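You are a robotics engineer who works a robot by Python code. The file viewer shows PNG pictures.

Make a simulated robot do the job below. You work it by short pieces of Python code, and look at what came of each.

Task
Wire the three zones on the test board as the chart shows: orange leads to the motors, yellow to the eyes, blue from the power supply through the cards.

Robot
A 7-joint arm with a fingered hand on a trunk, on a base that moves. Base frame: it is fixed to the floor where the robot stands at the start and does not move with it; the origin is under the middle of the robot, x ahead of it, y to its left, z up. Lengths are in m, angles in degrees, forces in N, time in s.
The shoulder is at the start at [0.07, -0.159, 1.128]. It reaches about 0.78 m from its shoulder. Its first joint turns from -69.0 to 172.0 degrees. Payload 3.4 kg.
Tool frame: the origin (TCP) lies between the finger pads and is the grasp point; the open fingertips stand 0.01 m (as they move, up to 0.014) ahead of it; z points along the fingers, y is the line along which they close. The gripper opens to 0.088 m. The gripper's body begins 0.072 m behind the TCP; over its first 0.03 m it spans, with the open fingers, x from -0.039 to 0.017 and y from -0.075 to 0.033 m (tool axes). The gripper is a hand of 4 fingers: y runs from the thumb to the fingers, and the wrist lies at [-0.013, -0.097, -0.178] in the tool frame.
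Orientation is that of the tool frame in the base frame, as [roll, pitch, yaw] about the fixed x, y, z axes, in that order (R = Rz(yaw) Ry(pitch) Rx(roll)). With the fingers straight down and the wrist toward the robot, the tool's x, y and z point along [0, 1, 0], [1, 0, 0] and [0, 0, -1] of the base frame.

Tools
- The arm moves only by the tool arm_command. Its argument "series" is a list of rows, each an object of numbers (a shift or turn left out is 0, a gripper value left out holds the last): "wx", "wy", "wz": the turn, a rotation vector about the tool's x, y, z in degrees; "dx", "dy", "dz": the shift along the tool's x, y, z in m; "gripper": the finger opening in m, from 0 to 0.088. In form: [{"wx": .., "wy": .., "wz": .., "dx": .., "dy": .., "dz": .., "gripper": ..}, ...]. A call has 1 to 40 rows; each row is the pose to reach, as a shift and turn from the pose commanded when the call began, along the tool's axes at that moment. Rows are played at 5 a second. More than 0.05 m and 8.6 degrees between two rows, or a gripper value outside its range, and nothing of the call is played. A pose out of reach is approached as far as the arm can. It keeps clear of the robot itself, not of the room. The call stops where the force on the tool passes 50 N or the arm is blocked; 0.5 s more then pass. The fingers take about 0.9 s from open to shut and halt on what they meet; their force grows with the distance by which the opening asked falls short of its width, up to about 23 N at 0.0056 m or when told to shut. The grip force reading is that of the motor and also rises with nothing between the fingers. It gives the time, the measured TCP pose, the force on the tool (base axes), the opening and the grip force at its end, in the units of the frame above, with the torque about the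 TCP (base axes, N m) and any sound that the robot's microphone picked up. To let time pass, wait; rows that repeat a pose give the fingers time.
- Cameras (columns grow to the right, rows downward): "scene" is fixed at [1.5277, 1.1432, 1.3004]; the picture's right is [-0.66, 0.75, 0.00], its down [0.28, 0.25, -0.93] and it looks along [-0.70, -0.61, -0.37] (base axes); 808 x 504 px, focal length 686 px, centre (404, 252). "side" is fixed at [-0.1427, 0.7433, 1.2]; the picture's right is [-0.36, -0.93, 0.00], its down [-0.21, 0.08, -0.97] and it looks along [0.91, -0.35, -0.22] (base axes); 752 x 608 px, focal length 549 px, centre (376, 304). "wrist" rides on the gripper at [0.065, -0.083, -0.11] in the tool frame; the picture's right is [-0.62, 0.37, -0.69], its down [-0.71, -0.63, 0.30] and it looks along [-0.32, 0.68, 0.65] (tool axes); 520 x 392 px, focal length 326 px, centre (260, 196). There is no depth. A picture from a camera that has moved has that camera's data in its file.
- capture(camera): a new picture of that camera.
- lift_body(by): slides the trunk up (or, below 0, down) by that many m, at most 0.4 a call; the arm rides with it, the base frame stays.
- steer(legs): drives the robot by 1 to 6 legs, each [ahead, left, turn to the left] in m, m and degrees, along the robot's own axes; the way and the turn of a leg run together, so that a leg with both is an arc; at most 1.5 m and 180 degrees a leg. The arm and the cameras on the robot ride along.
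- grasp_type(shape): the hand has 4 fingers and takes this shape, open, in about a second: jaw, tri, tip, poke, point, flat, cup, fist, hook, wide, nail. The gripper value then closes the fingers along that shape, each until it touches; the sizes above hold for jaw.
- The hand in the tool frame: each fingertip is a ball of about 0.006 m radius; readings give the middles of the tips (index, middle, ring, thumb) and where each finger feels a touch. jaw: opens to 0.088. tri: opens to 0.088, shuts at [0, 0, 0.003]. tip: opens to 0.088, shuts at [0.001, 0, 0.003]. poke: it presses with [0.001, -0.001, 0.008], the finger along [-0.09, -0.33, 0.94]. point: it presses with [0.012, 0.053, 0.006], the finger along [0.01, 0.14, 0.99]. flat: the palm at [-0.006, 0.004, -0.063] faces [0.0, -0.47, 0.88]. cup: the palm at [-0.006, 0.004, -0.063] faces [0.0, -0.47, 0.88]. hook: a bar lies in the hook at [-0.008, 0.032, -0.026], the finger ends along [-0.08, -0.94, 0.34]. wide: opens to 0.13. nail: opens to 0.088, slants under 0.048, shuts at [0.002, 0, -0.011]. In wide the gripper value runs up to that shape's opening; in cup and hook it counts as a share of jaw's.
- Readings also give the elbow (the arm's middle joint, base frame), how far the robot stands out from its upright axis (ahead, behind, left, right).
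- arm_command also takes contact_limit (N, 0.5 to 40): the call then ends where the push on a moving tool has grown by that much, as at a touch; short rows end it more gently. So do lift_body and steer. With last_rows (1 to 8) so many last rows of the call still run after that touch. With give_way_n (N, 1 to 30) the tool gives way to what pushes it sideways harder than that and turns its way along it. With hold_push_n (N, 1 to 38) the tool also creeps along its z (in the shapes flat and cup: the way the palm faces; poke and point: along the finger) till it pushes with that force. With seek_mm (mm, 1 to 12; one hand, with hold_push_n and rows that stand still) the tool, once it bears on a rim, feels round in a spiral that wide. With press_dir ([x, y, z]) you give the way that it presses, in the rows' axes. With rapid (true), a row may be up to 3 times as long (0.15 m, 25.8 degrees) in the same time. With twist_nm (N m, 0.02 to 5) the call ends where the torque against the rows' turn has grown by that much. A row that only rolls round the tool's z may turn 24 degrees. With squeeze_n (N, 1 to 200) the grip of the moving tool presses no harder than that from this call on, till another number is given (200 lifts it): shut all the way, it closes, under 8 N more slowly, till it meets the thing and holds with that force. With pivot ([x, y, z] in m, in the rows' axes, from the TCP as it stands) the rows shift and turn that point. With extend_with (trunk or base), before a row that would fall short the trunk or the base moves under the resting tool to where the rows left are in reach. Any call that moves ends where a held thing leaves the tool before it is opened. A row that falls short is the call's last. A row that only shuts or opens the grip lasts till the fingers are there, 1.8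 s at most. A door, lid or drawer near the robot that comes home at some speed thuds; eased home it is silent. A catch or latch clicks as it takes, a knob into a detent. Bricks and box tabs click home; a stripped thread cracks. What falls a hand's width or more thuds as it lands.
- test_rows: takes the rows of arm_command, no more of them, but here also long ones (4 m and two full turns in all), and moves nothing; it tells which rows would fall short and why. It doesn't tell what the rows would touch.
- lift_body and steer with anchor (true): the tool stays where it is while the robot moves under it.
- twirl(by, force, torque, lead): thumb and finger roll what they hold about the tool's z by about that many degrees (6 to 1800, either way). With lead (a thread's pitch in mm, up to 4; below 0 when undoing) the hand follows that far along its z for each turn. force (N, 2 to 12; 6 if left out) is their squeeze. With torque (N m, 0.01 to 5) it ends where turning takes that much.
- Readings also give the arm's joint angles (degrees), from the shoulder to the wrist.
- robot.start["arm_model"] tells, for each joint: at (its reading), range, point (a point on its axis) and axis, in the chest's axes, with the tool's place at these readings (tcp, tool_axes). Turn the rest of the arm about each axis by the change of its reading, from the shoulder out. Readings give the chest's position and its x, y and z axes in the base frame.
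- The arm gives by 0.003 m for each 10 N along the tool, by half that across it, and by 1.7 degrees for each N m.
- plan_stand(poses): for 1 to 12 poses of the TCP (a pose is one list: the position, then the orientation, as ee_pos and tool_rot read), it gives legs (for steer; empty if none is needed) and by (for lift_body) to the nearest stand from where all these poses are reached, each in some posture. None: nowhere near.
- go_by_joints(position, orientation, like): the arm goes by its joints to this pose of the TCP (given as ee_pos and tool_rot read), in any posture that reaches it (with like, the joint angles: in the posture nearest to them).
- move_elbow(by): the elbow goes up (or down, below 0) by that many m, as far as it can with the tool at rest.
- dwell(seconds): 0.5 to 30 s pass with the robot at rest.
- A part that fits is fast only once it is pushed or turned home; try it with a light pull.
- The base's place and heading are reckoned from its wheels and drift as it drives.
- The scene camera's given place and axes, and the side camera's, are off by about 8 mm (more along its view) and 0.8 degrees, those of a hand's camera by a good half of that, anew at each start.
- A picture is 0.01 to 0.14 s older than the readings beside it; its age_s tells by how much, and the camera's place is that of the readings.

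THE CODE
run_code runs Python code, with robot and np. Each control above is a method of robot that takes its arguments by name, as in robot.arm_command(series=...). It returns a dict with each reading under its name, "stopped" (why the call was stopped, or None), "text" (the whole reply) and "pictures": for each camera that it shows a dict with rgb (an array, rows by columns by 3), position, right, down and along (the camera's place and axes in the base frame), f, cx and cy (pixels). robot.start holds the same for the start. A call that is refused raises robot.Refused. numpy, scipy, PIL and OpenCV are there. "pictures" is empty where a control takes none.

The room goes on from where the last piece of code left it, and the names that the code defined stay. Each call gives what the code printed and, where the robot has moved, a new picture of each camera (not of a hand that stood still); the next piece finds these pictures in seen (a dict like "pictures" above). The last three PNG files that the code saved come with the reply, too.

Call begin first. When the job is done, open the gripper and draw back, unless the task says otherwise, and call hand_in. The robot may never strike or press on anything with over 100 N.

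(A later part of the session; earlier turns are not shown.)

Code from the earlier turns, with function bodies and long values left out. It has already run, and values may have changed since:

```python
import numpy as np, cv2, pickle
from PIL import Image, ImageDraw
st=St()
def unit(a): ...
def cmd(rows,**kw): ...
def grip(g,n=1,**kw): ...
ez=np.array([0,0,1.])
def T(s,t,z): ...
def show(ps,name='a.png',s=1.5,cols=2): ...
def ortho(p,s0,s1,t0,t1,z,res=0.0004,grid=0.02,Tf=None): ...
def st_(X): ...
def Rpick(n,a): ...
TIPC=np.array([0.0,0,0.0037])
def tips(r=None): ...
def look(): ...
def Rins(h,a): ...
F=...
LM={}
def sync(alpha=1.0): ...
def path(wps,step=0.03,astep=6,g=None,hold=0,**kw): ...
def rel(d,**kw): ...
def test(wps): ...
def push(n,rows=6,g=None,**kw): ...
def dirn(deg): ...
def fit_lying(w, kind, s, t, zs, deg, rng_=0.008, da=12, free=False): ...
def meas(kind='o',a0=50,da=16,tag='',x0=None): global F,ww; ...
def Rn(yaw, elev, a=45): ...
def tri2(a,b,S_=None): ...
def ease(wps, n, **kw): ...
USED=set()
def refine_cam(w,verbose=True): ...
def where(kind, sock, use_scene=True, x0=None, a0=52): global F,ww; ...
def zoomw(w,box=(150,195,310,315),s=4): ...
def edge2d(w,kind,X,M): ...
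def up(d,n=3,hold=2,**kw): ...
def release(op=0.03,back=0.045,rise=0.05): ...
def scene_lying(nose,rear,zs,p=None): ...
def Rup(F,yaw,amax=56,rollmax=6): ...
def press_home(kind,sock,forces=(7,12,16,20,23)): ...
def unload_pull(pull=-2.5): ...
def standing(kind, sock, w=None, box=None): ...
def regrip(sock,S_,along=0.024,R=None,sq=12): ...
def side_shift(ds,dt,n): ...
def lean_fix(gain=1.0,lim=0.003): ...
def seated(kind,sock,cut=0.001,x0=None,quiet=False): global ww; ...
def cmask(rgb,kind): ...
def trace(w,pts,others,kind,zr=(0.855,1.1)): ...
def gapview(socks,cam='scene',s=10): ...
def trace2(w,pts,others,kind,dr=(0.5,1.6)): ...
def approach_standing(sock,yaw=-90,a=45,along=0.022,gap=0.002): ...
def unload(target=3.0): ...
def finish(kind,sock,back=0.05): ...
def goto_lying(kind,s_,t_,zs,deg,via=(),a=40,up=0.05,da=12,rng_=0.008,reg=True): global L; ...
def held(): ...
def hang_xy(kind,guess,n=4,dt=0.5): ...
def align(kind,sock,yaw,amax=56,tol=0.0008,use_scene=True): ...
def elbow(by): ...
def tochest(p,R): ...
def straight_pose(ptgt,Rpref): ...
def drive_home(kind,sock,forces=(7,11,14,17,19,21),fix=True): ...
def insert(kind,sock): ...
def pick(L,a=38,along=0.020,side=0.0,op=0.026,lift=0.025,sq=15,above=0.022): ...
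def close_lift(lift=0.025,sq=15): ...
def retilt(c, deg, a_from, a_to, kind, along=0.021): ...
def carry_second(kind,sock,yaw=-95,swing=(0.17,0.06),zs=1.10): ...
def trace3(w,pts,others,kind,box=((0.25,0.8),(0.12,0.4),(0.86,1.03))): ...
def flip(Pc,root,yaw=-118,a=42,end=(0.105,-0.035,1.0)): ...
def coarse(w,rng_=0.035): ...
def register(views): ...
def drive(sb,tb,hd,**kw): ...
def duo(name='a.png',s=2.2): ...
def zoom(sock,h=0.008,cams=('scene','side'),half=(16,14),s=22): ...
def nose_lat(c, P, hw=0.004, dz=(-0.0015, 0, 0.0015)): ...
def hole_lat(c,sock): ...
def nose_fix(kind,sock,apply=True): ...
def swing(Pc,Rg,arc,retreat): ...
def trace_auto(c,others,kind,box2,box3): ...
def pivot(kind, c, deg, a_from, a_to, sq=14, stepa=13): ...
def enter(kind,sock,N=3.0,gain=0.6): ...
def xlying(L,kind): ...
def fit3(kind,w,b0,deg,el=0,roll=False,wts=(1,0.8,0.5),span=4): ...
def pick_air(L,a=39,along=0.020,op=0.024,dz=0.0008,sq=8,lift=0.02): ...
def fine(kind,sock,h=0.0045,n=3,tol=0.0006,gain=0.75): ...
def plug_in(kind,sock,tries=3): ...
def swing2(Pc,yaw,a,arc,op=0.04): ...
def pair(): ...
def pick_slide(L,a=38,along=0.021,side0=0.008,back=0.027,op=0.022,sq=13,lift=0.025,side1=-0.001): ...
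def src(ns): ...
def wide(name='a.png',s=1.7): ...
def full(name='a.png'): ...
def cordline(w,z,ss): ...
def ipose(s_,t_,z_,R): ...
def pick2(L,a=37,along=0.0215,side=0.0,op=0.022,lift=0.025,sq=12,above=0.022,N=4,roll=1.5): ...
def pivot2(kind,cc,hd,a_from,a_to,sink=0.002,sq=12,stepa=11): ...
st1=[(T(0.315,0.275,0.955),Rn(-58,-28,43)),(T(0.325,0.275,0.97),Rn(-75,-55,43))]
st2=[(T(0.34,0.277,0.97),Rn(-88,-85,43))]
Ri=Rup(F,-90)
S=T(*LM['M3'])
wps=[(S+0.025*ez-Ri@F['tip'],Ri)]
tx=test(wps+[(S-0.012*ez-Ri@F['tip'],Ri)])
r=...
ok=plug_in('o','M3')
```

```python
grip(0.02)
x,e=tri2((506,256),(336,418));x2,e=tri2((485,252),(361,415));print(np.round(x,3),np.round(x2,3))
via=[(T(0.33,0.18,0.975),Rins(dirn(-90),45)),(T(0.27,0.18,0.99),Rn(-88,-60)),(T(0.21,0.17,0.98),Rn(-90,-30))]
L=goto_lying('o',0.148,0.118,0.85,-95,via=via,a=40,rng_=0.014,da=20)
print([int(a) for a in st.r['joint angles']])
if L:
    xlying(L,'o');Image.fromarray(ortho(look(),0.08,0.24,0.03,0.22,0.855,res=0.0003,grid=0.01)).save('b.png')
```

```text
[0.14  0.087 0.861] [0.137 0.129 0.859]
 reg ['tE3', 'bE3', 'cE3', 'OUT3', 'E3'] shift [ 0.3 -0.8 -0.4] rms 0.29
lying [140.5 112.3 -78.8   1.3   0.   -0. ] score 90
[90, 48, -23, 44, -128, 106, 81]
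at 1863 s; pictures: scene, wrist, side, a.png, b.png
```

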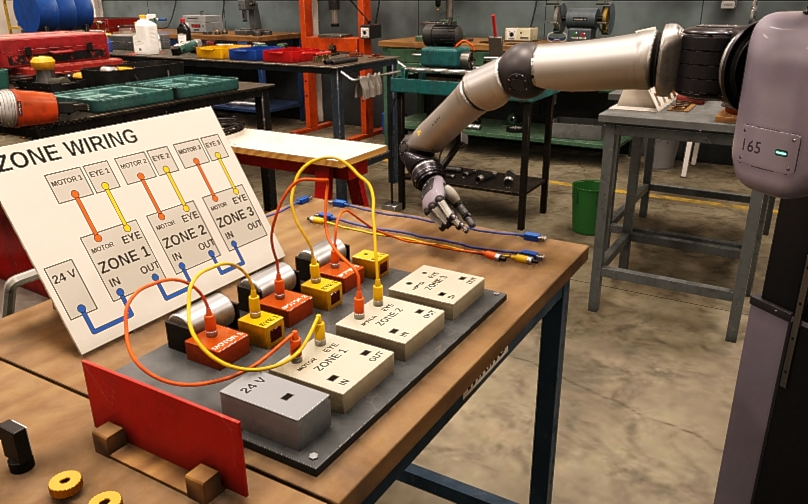

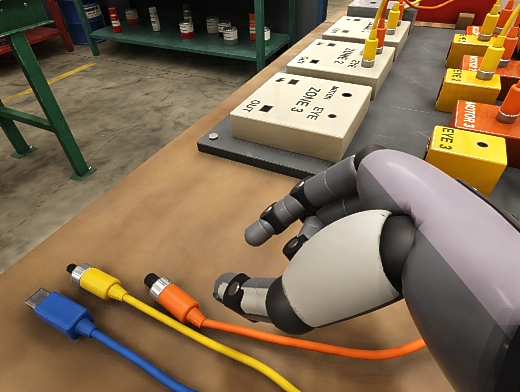

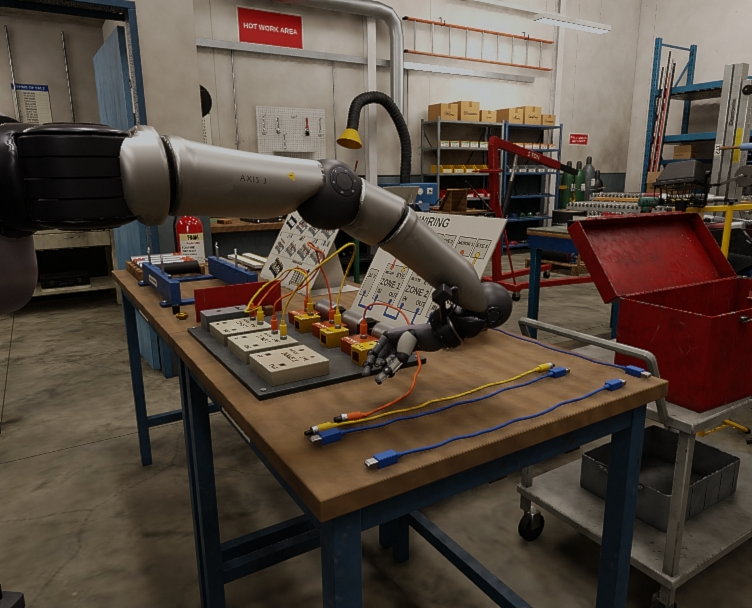

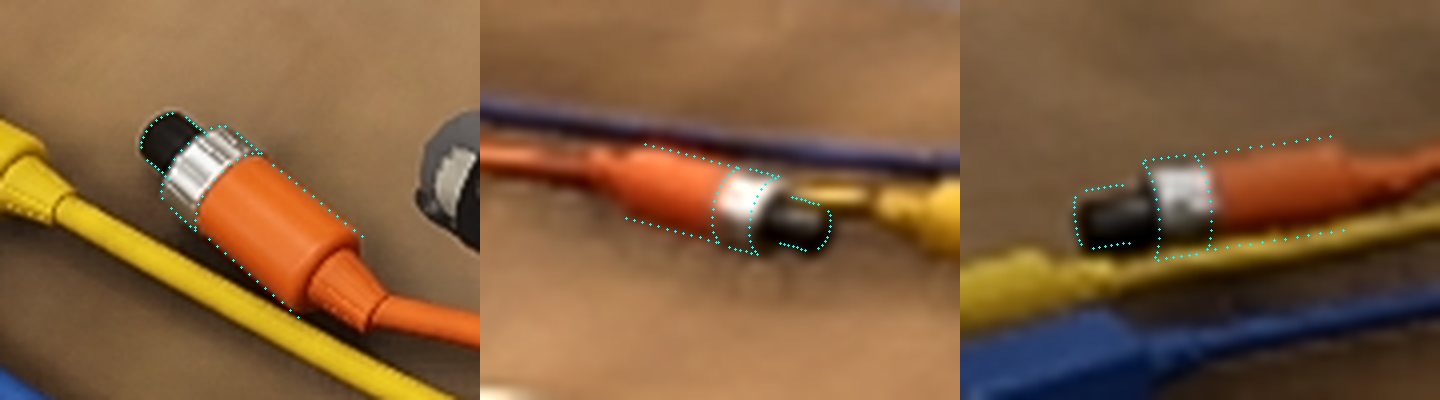

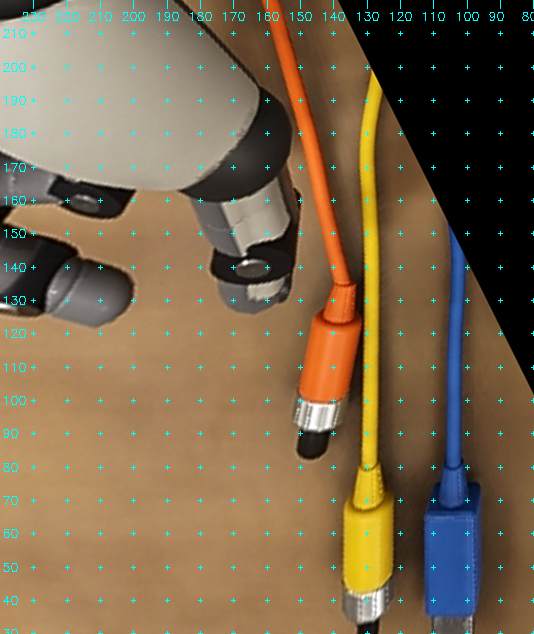

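```python
R=Rpick(dirn(-82),38);c=L['X']-0.020*L['n'];b=st_(c);print(np.round(b,4))
c1=T(b[0]+0.001,b[1],0.8625)
wps=[(c1-R@TIPC+0.02*ez,R),(c1-R@TIPC,R)];R2=Rpick(dirn(-88),38);w2=[(T(b[0]+0.02,b[1],0.8615)-R@TIPC,R),(T(0.215,b[1]-0.004,0.8605)-R2@TIPC,R2)]
tx=test(wps+w2);print(tx)
if tx=='ok':
    r=path(wps[:1],step=0.012);r=path(wps[1:],step=0.004,contact_limit=3,hold=2);print(r['stopped'],np.round(tips()[[0,3]],4),r.get('touch'))
    ims=[look()['rgb']]
    r=path(w2,step=0.004,astep=2,contact_limit=3,hold=2);print(r['stopped'],np.round(tips()[[0,3]],4),r.get('touch'))
    ims.append(look()['rgb']);show(ims,s=1.5)
```

```text
[0.1398 0.1162 0.857 ]
ok
None [[0.1562 0.1178 0.8631]
 [0.1243 0.1147 0.8634]] None
None [[0.2301 0.1134 0.8623]
 [0.1972 0.113  0.8621]] [None, None, None, [-0.0018, -0.0108, 0.0028]]
at 1871 s; pictures: scene, wrist, side, a.png
```

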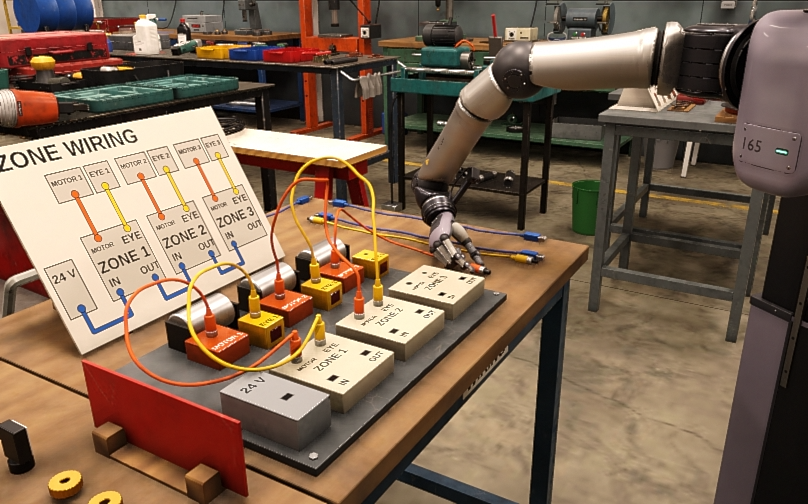

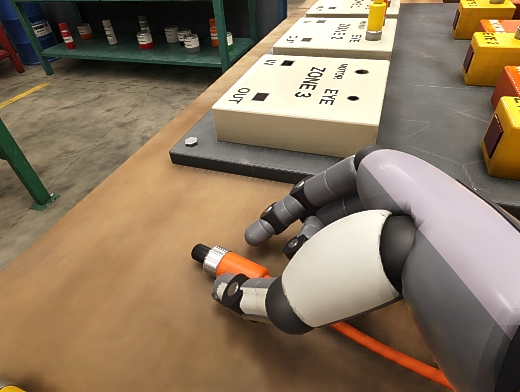

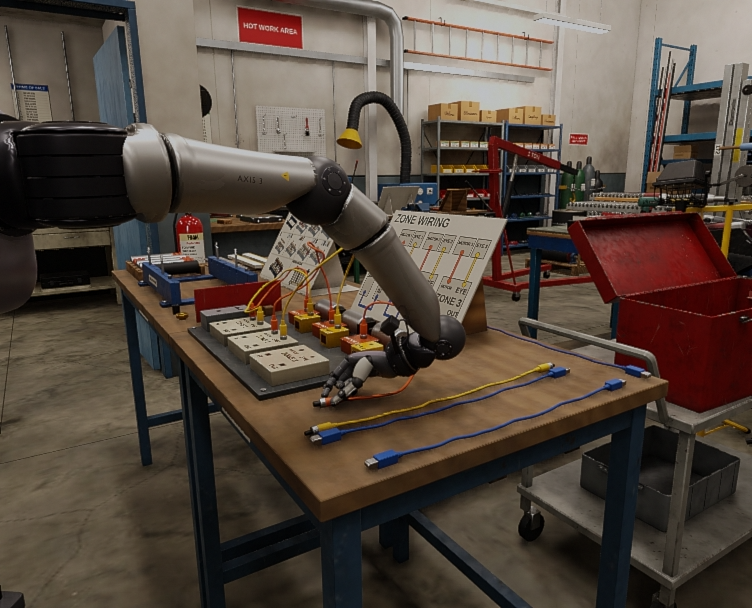

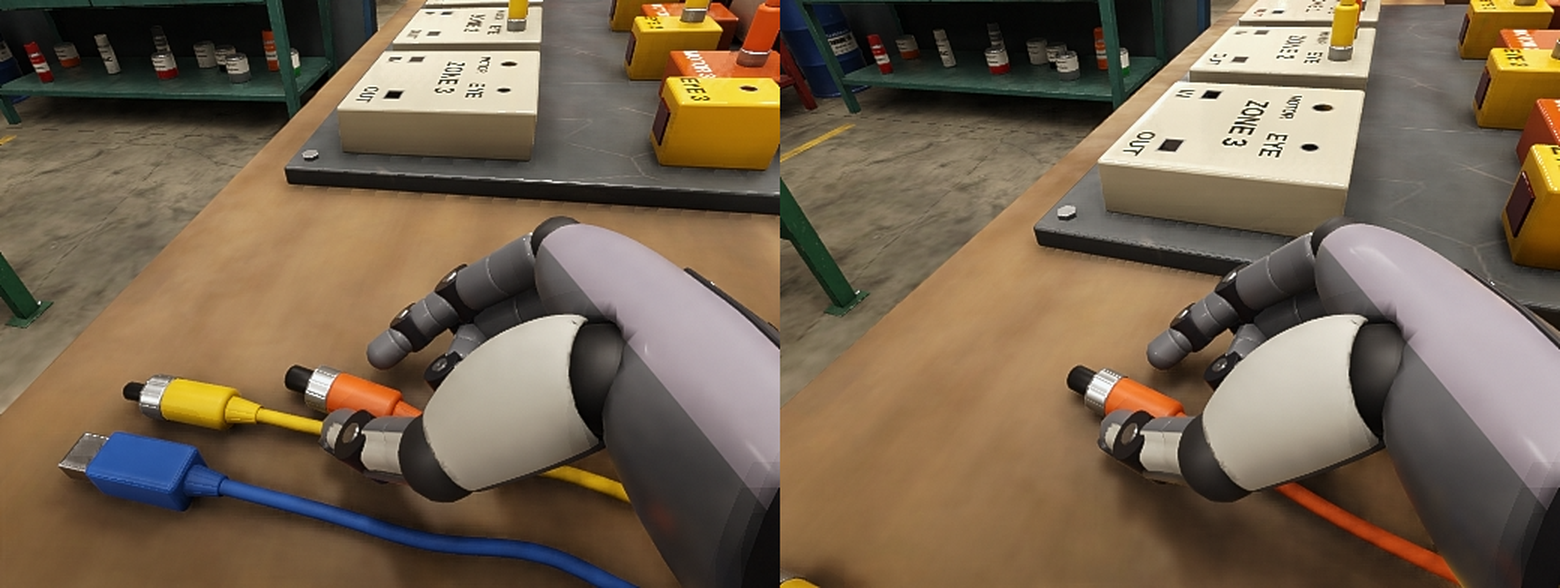

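```python
def cage_pick(kind,s_,t_,dg,a=37,along=0.0215,N=4,sq=12,zs=0.85):
    global L
    w=refine_cam(look());L=fit_lying(w,kind,s_,t_,zs,dg,da=16,rng_=0.007)
    if L['score']<55: return False
    n=unit(L['n']*[1,1,0]);R=Rpick(n,a);c=L['X']-along*L['n']
    r=path([(c-R@TIPC+0.003*ez,R)],step=0.003,astep=3,contact_limit=5,hold=1);print(r['stopped'])
    r=push(N,10);print('down',np.round(tips()[[0,3]],4),r.get('mean force'),[t_ is not None for t_ in r.get('touch',[])])
    if tips()[[0,3],2].mean()-c[2]>0.003: print('not down');return False
    r=push(N,5,g=0.0,squeeze_n=6);print('shut',np.round(tips()[[0,3],2],4),r['gripper_width'],r['gripper_force'])
    r=cmd([{'gripper':0.0}]*3,squeeze_n=min(sq,10));r=rel([0,0,0.025],step=0.006)
    if r['stopped']: return False
    r=cmd([{'gripper':0.0}]*3,squeeze_n=sq);print('lifted',r['gripper_width'],r['gripper_force'],r.get('touch'))
    return held()
ok=cage_pick('o',0.21,0.108,-80);print(ok)
im=meas('o',a0=42);show([L['im'],im],'b.png',s=1) if im.shape==L['im'].shape else show([im],'b.png',s=1)
```

```text
reg ['tM3', 'tE3', 'tZ3', 'tI3', 'tO3', 'cM3', 'cE3', 'IN3', 'OUT3'] shift [ 0.5 -0.4  0. ] rms 0.24
lying [209.5 110.5 -77.5   1.8  -0.   -0.1] score 73
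None
down [[0.2235 0.12   0.8568]
 [0.1911 0.1125 0.8584]] [-0.4, -0.24, 1.89] [False, False, False, True]
shut [0.8573 0.8584] 0.0022 6.0
lifted 0.0031 4.8 [[0.0007, 0.0064, 0.0049], None, None, [0.0, -0.0079, 0.0027]]
True
 [45.7  0.3 -0.1 20.5 -0.8  0.2] 100 tip [0.215  0.0868 0.8874] n s,t,z [ 0.21  -0.966  0.149]
at 1879 s; pictures: scene, wrist, side, b.png
```

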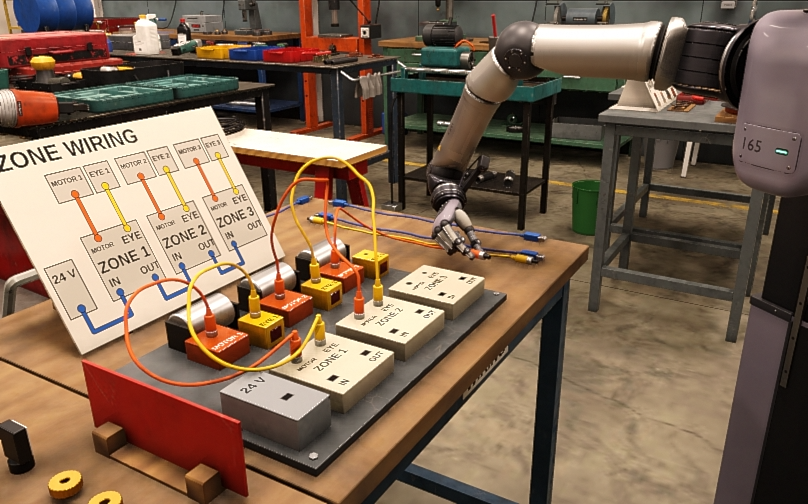

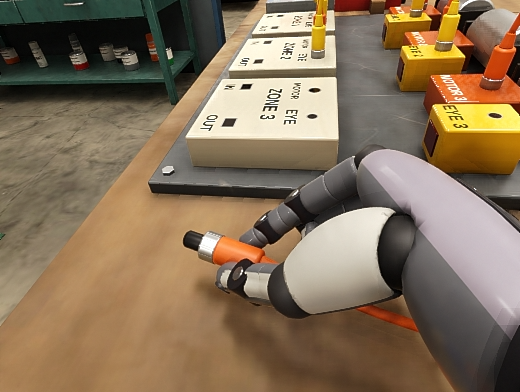

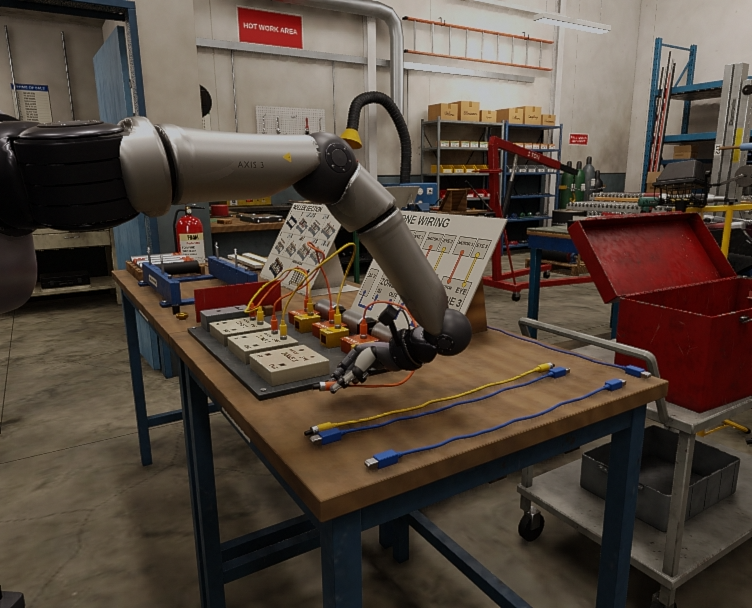

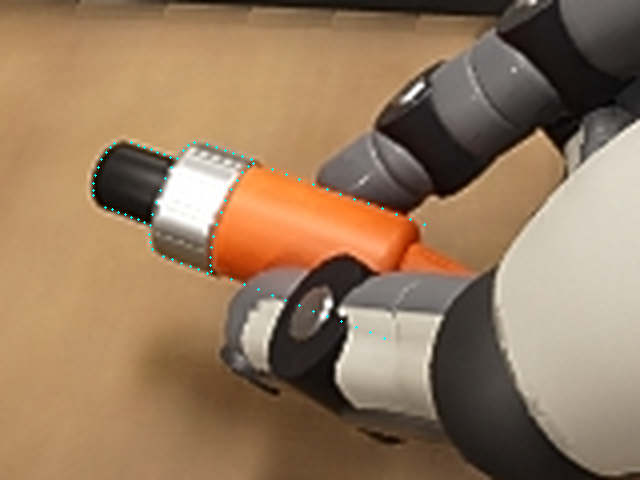

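```python
M3top=np.array([0.392,0.28,0.935])
W=[((0.22,0.13,0.99),Rn(-75,5,46)),((0.26,0.14,1.10),Rn(-62,15,46)),((0.34,0.15,1.20),Rn(-50,25,46)),((0.43,0.16,1.25),Rn(-45,28,46)),((0.52,0.16,1.235),Rn(-45,20,46)),((0.56,0.15,1.20),Rn(-48,5,46))]
print([round(float(np.linalg.norm(np.array(p)-M3top)),3) for p,_ in W])
wps=[(T(*p),R) for p,R in W];tx=test(wps);print(tx)
if tx=='ok':
    r=ease(wps,40,hold=2);print(r['stopped'],r.get('mean force'),held(),[int(a) for a in r['joint angles']])
    meas('o',a0=46,x0=F['x'])
wide()
```

```text
[0.235, 0.253, 0.3, 0.339, 0.348, 0.34]
ok
None [-0.19, -0.01, -0.14] True [133, -2, -34, 72, -89, 65, 142]
 [46.4 -0.1  0.  20.4 -0.6  0. ] 99 tip [0.5842 0.1254 1.1988] n s,t,z [ 0.669 -0.737  0.098]
at 1889 s; pictures: scene, wrist, side, a.png
```

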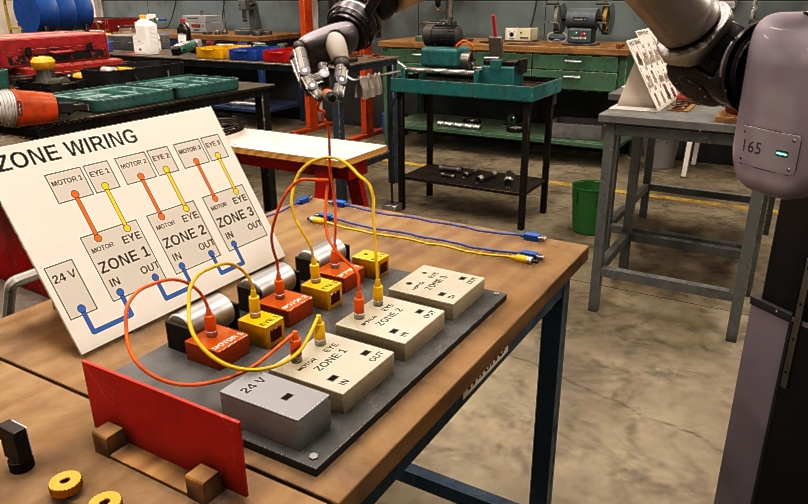

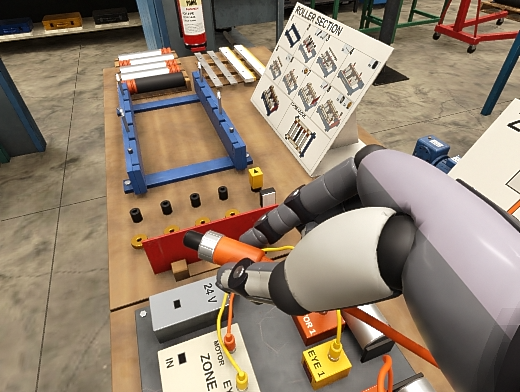

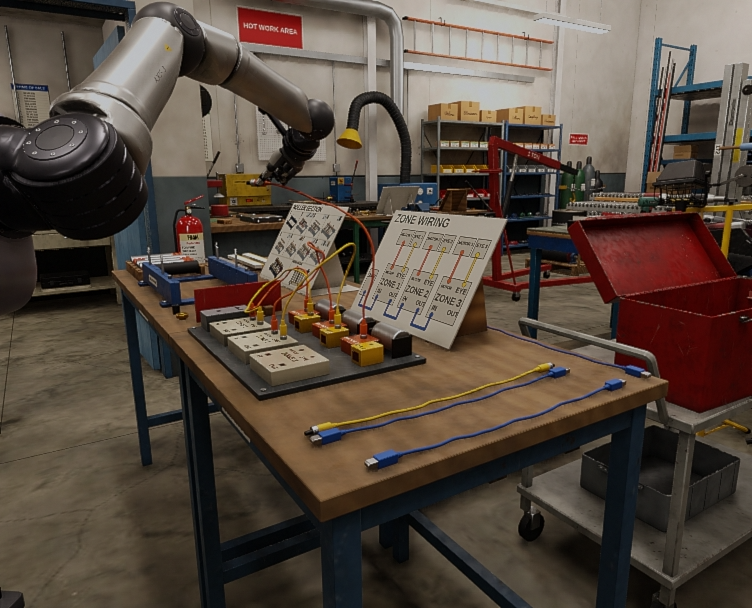

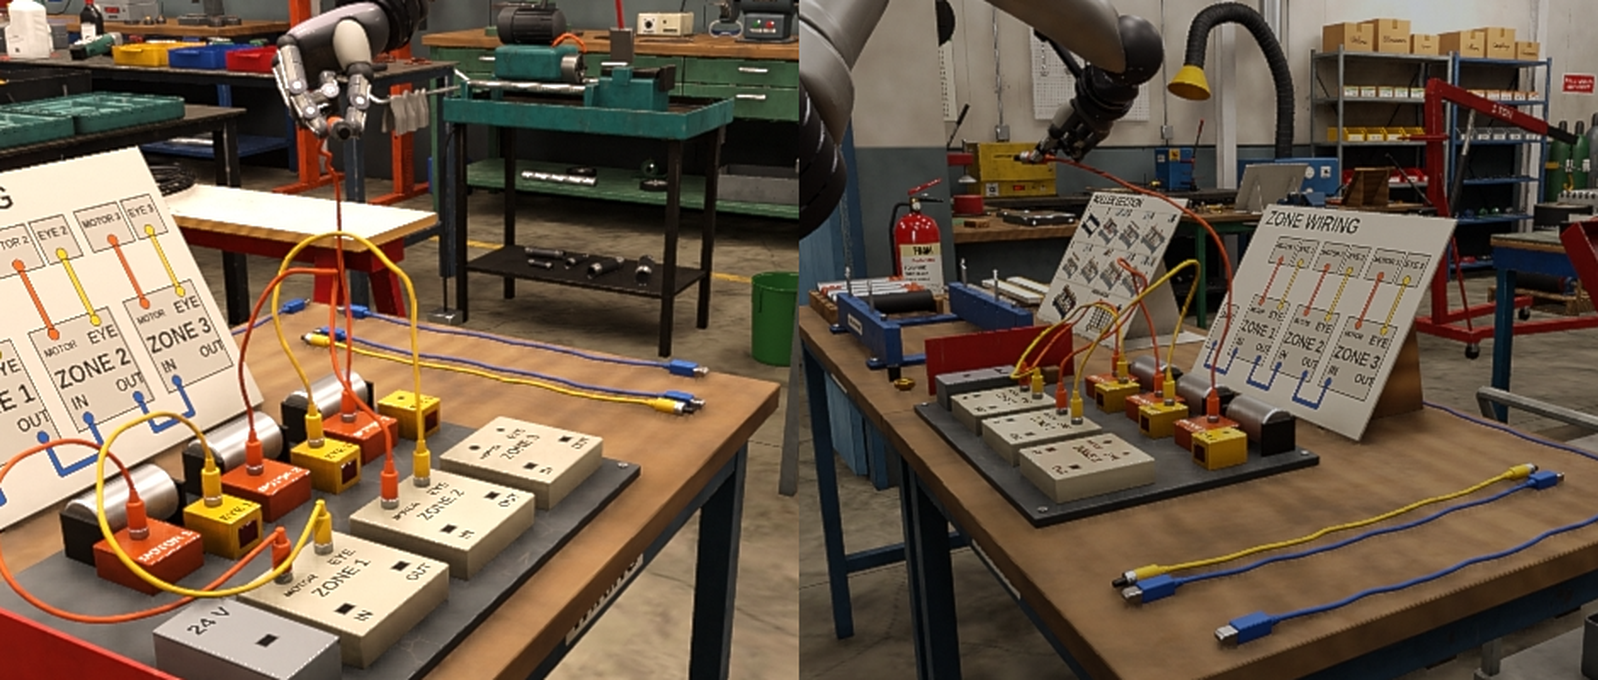

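```python
W=[((0.62,0.16,1.15),Rn(-52,-15,46)),((0.61,0.13,1.10),Rn(-64,-42,46)),((0.55,0.10,1.07),Rn(-78,-62,46))]
print([round(float(np.linalg.norm(np.array(p)-M3top)),3) for p,_ in W])
wps=[(T(*p),R) for p,R in W];tx=test(wps);print(tx)
if tx=='ok':
    r=ease(wps,26,hold=2);print(r['stopped'],r.get('mean force'),held(),[int(a) for a in r['joint angles']])
    elbow(0.25);sync()
    meas('o',a0=47,x0=F['x'])
wide()
```

```text
[0.336, 0.312, 0.275]
ok
None [-0.29, 0.15, -0.28] True [142, -11, -7, 94, -122, 13, 102]
elbow [0.6763, 0.8026, 1.4105] [142, -11, -7, 94, -122, 13, 102] 
 [50.7  2.8 -0.5 21.2 -1.6  1. ] 109 tip [0.5533 0.0831 1.0384] n s,t,z [ 0.059 -0.544 -0.837]
at 1895 s; pictures: scene, wrist, side, a.png
```

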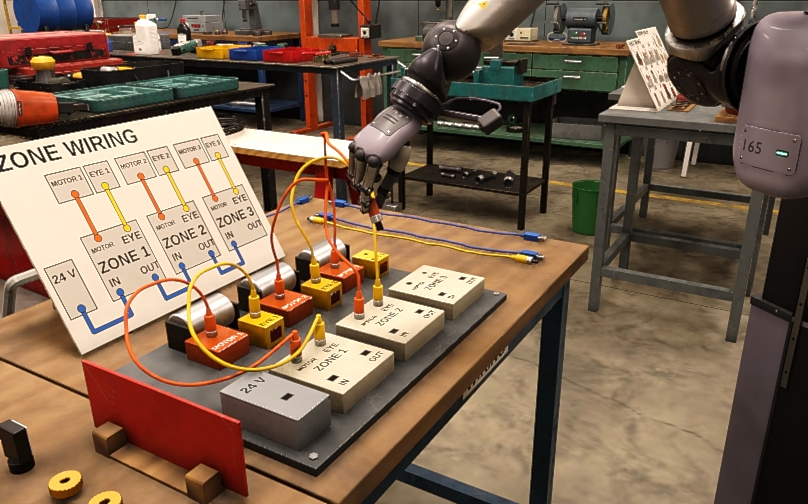

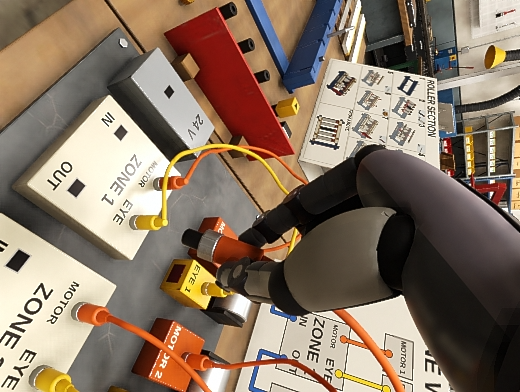

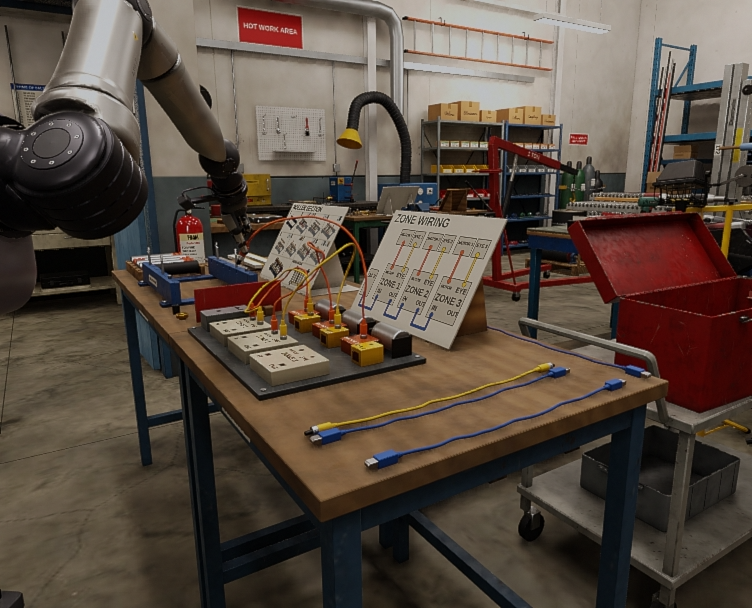

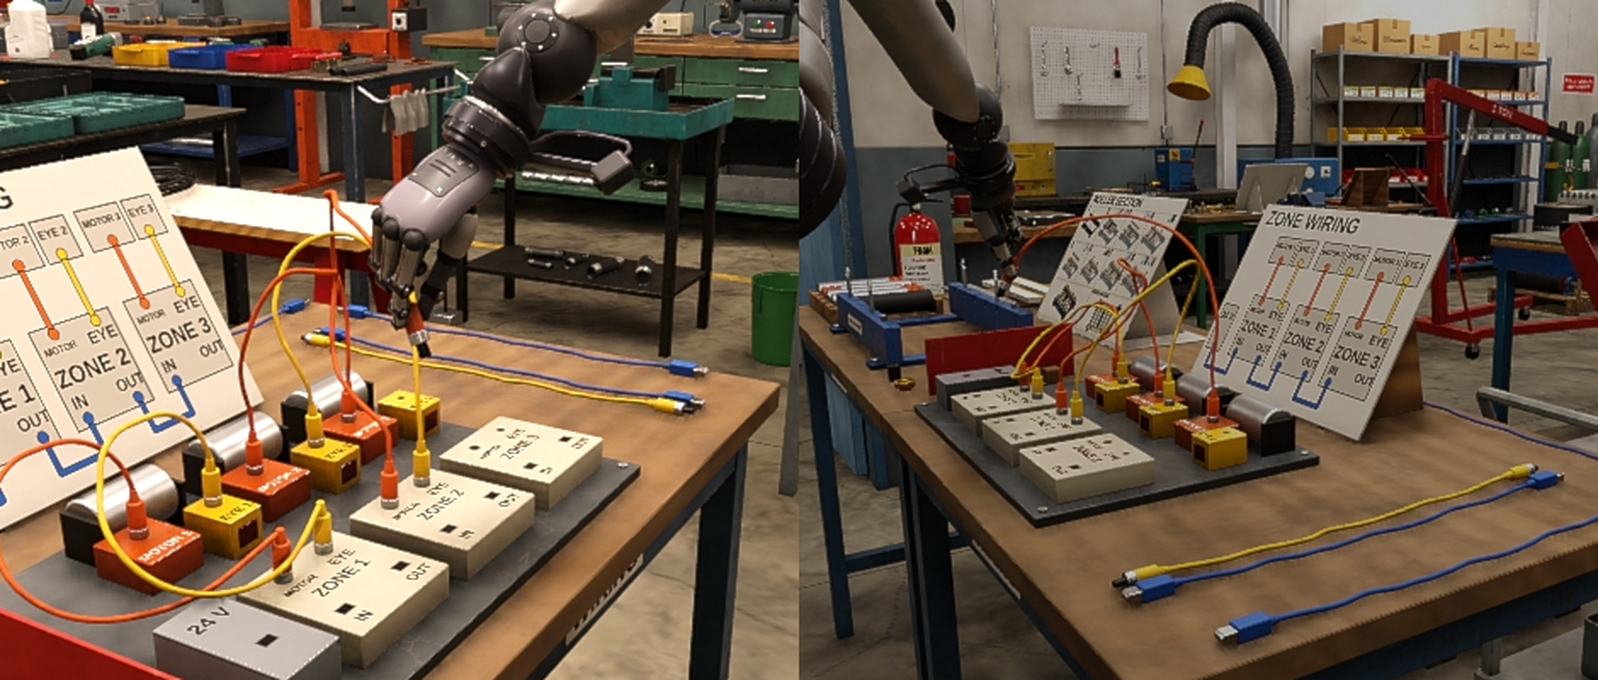

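```python
Ri=Rup(F,-92);S=T(*LM['cM3'])
wps=[(T(0.47,0.09,1.03),Rn(-86,-76,50)),(T(0.40,0.11,0.99),Ri),(S+0.028*ez-Ri@F['tip'],Ri)];tx=test(wps+[(S-0.012*ez-Ri@F['tip'],Ri)]);print(tx)
if tx=='ok':
    r=ease(wps,26,hold=2);print(r['stopped'],r.get('mean force'),held(),[int(a) for a in r['joint angles']])
    where('o','cM3',x0=F['x'],a0=F['x'][0]);Image.fromarray(st.im).save('b.png')
wide()
```

```text
would fall short: row 2, 3, 4 (row 2: joint 5 at its end (1 is at the shoulder); short by 0.02 m and 4.0 degrees; another posture of the arm reaches the last pose; with extend_with the robot looks for a place from which the rows are in reach)
at 1895 s; pictures: scene, wrist, side, a.png
```

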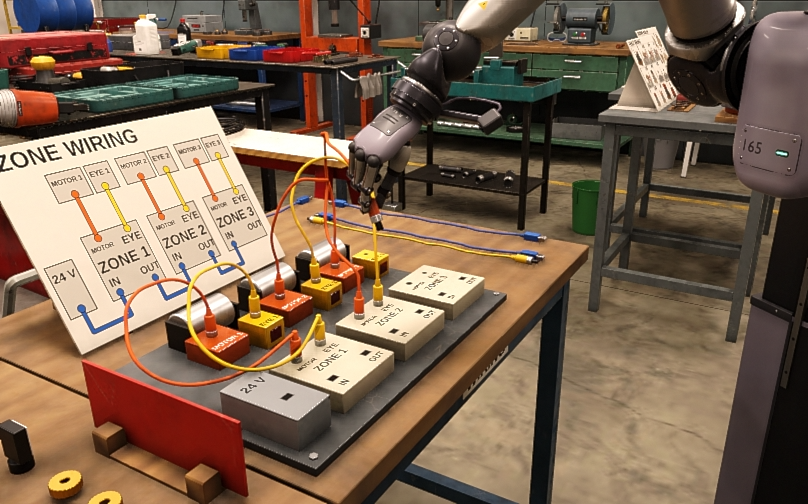

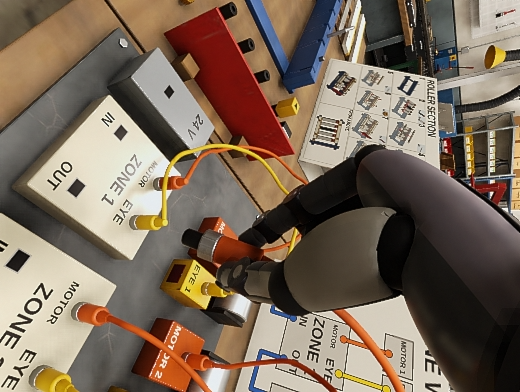

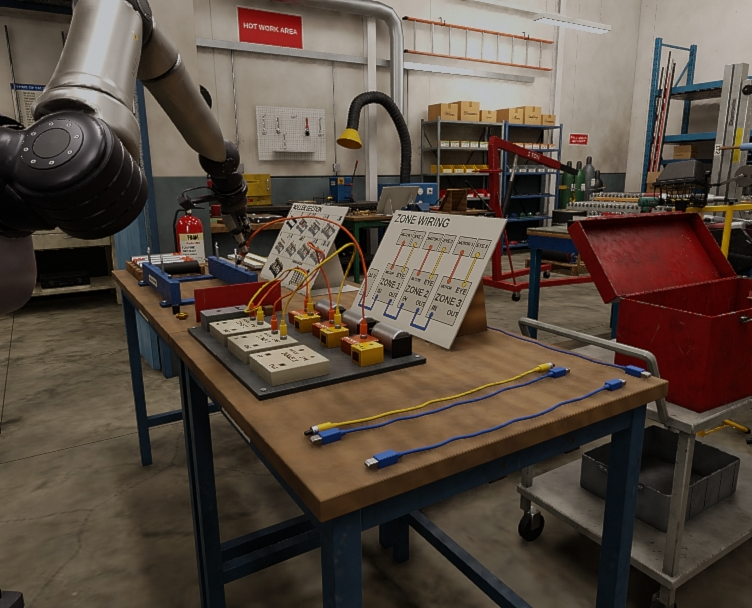

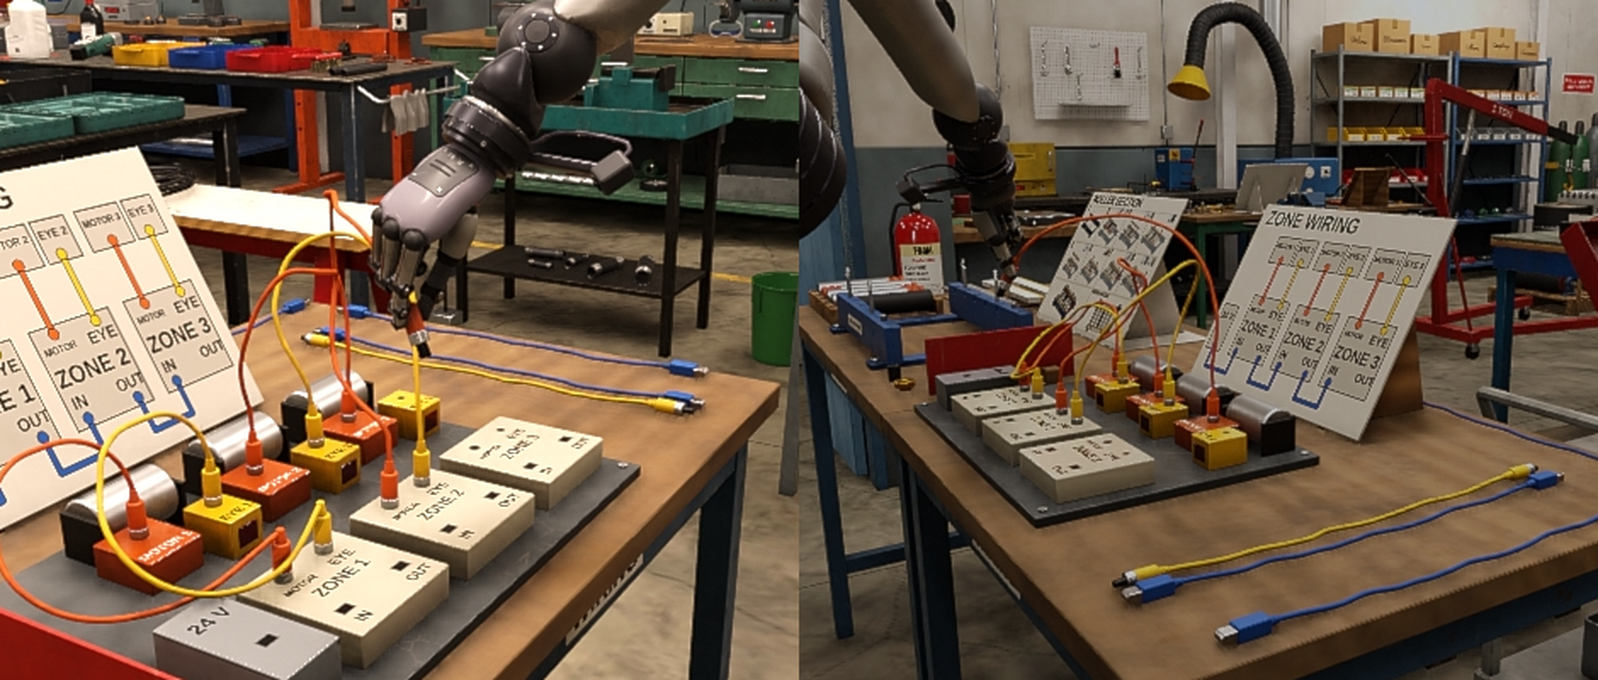

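```python
end=[(T(0.40,0.11,0.99),Ri),(S+0.028*ez-Ri@F['tip'],Ri),(S-0.012*ez-Ri@F['tip'],Ri)]
for y1,y2 in((-68,-72),(-60,-65),(-55,-55)):
    wps=[(T(0.52,0.10,1.055),Rn(y1,-70,50)),(T(0.46,0.10,1.02),Rn(y2,-88,50))]
    print(y1,y2,test(wps+end))
```

```text
-68 -72 would fall short: row 1, 3, 4, 5 (row 1: the arm would meet the robot's body; short by 0.016 m and 8.0 degrees; another posture of the arm reaches the last pose; with extend_with the robot looks for a place from which the rows are in reach)

-60 -65 would fall short: row 1, 2, 3, 4, 5 (row 1: the arm would meet the robot's body; short by 0.024 m and 16.0 degrees; another posture of the arm reaches the last pose; with extend_with the robot looks for a place from which the rows are in reach)

-55 -55 would fall short: row 1, 2, 3, 4, 5 (row 1: the arm would meet the robot's body; short by 0.021 m and 16.0 degrees; another posture of the arm reaches the last pose; with extend_with the robot looks for a place from which the rows are in reach)
at 1895 s; pictures: scene, wrist, side
```

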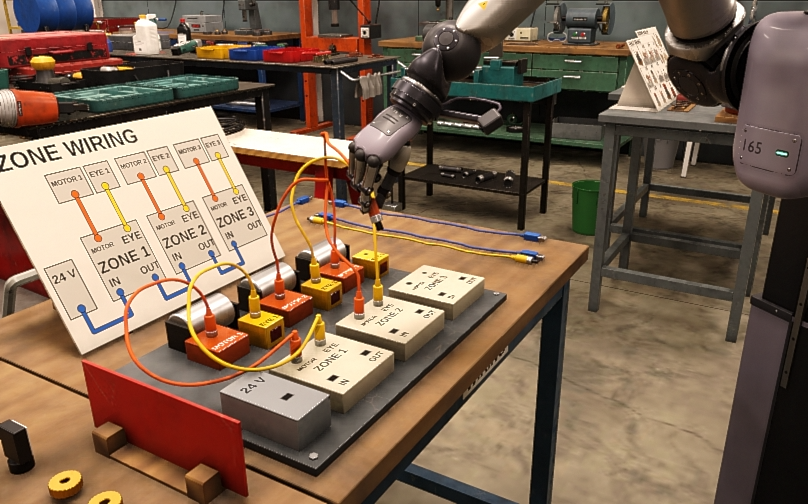

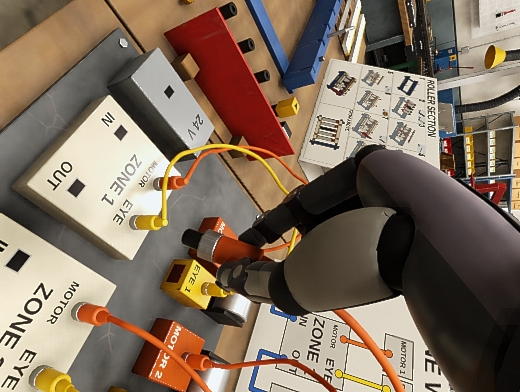

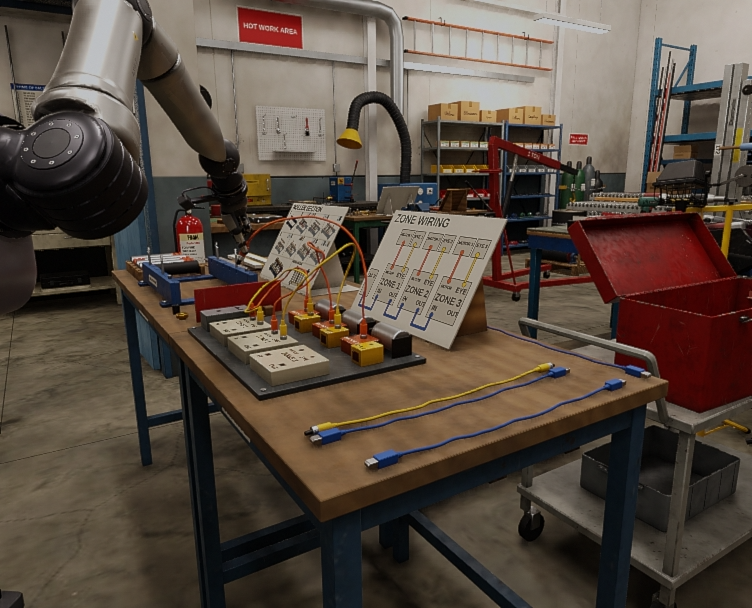

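```python
elbow(-0.04);sync()
wps=[(T(0.47,0.10,1.03),Rn(-86,-76,50))]
print(test(wps+end),held())
```

```text
elbow [0.6798, 0.8166, 1.4031] [142, -15, -11, 94, -112, 16, 95] 
would fall short: row 2, 3, 4 (row 2: joint 5 at its end (1 is at the shoulder); short by 0.018 m and 4.0 degrees; another posture of the arm reaches the last pose; with extend_with the robot looks for a place from which the rows are in reach)
 True
at 1896 s; pictures: scene, wrist, side
```

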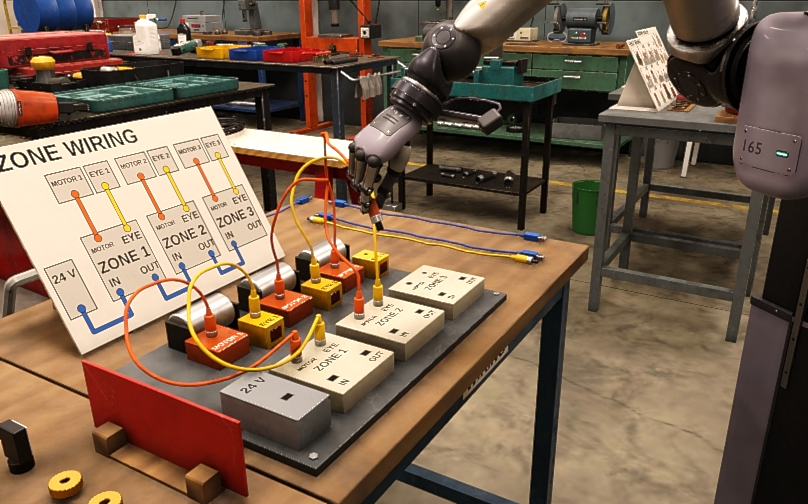

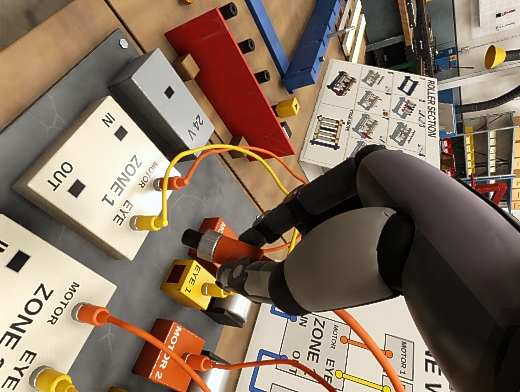

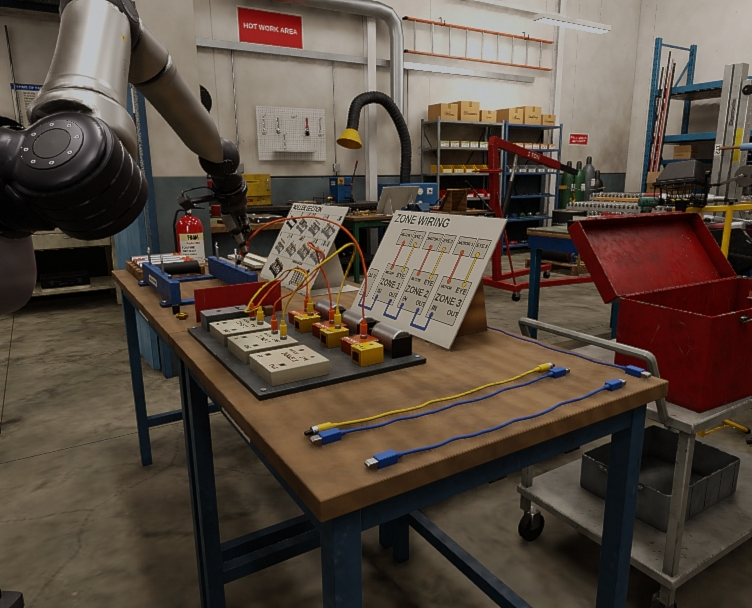

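```python
end=[(S+0.028*ez-Ri@F['tip'],Ri),(S-0.012*ez-Ri@F['tip'],Ri)]
C={}
for y1,y2,y3 in((-78,-80,-85),(-65,-68,-75),(-55,-58,-65),(-95,-100,-100)):
  for e1 in(-62,-48):
    wps=[(T(0.47,0.11,1.06),Rn((y1-78)/2,(e1-62)/2,50)),(T(0.40,0.125,1.02),Rn(y1,e1,50)),(T(0.39,0.14,0.99),Rn(y2,-75,50)),(T(0.388,0.14,0.97),Rn(y3,-90,50))]
    C[y1,e1]=wps;print(y1,e1,test(wps+end)[:120].strip())
```

```text
-78 -62 would fall short: row 4, 5, 6 (row 4: joint 5 at its end (1 is at the shoulder); short by 0.005 m and 4.0 degrees; anoth
-78 -48 would fall short: row 4, 5, 6 (row 4: joint 5 at its end (1 is at the shoulder); short by 0.005 m and 4.0 degrees; anoth
-65 -62 would fall short: row 5, 6 (row 5: joint 5 at its end (1 is at the shoulder); short by 0.015 m and 14.0 degrees; another
-65 -48 would fall short: row 5, 6 (row 5: joint 5 at its end (1 is at the shoulder); short by 0.014 m and 14.0 degrees; another
-55 -62 would fall short: row 5, 6 (row 5: joint 5 at its end (1 is at the shoulder); short by 0.01 m and 15.0 degrees; another
-55 -48 would fall short: row 5, 6 (row 5: joint 5 at its end (1 is at the shoulder); short by 0.01 m and 15.0 degrees; another
-95 -62 would fall short: row 4, 5, 6 (row 4: joint 5 at its end (1 is at the shoulder); short by 0.004 m and 3.0 degrees; anoth
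-95 -48 would fall short: row 4, 5, 6 (row 4: joint 5 at its end (1 is at the shoulder); short by 0.004 m and 3.0 degrees; anoth
at 1896 s; pictures: scene, wrist, side
```

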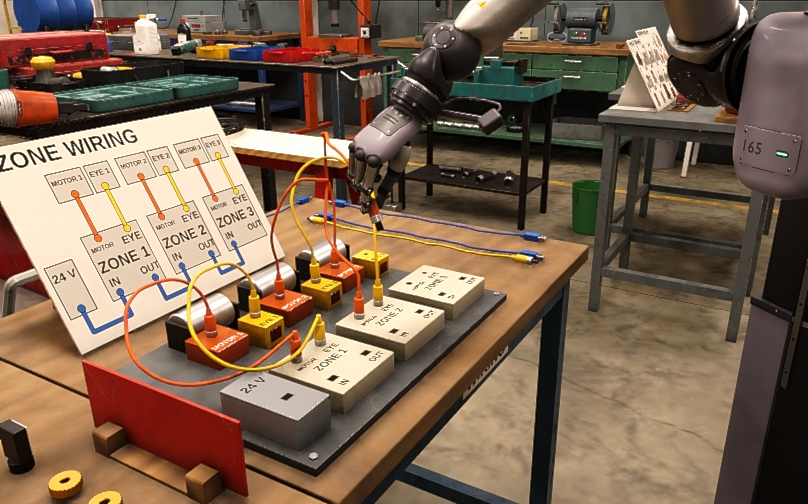

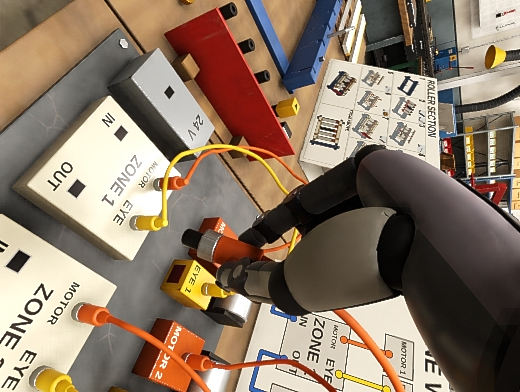

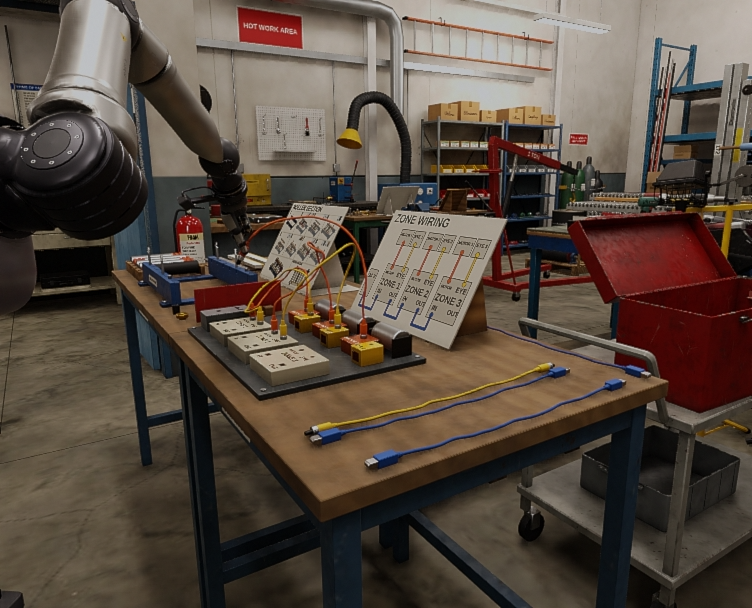

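```python
wps=[(T(0.47,0.11,1.06),Rn(-78,-60,50)),(T(0.39,0.125,1.02),Rn(-78,-56,50))];tx=test(wps);print(tx)
if tx=='ok':
    r=ease(wps,16,hold=1);print(r['stopped'],held(),[int(a) for a in r['joint angles']])
    for k in range(3):
        elbow(-0.05);sync()
        tx=test([(T(0.39,0.135,0.99),Rn(-82,-75,50)),(T(0.388,0.14,0.97),Rn(-88,-90,50))]+end);print(tx[:120])
        if tx=='ok': break
    meas('o',a0=50,x0=F['x'])
```

```text
ok
None True [156, 35, -4, 120, -130, -11, 68]
elbow [0.4882, 0.5907, 1.3604] [156, 51, 4, 120, -114, -25, 41] 
would fall short: row 2, 3, 4 (row 2: joint 5 at its end (1 is at the shoulder); short by 0.006 m and 5.0 degrees; anoth
elbow [0.4654, 0.569, 1.3156] [152, 63, 13, 120, -113, -36, 33] 
would fall short: row 2, 3, 4 (row 2: joint 5 at its end (1 is at the shoulder); short by 0.006 m and 5.0 degrees; anoth
elbow [0.4516, 0.5554, 1.2686] [140, 73, 30, 120, -115, -45, 26] 
would fall short: row 2, 3, 4 (row 2: joint 5 at its end (1 is at the shoulder); short by 0.006 m and 5.0 degrees; anoth
 [48.   1.4 -0.3 20.5 -1.3  0.5] 96 tip [0.3917 0.1107 0.9905] n s,t,z [ 0.086 -0.518 -0.851]
at 1903 s; pictures: scene, wrist, side
```

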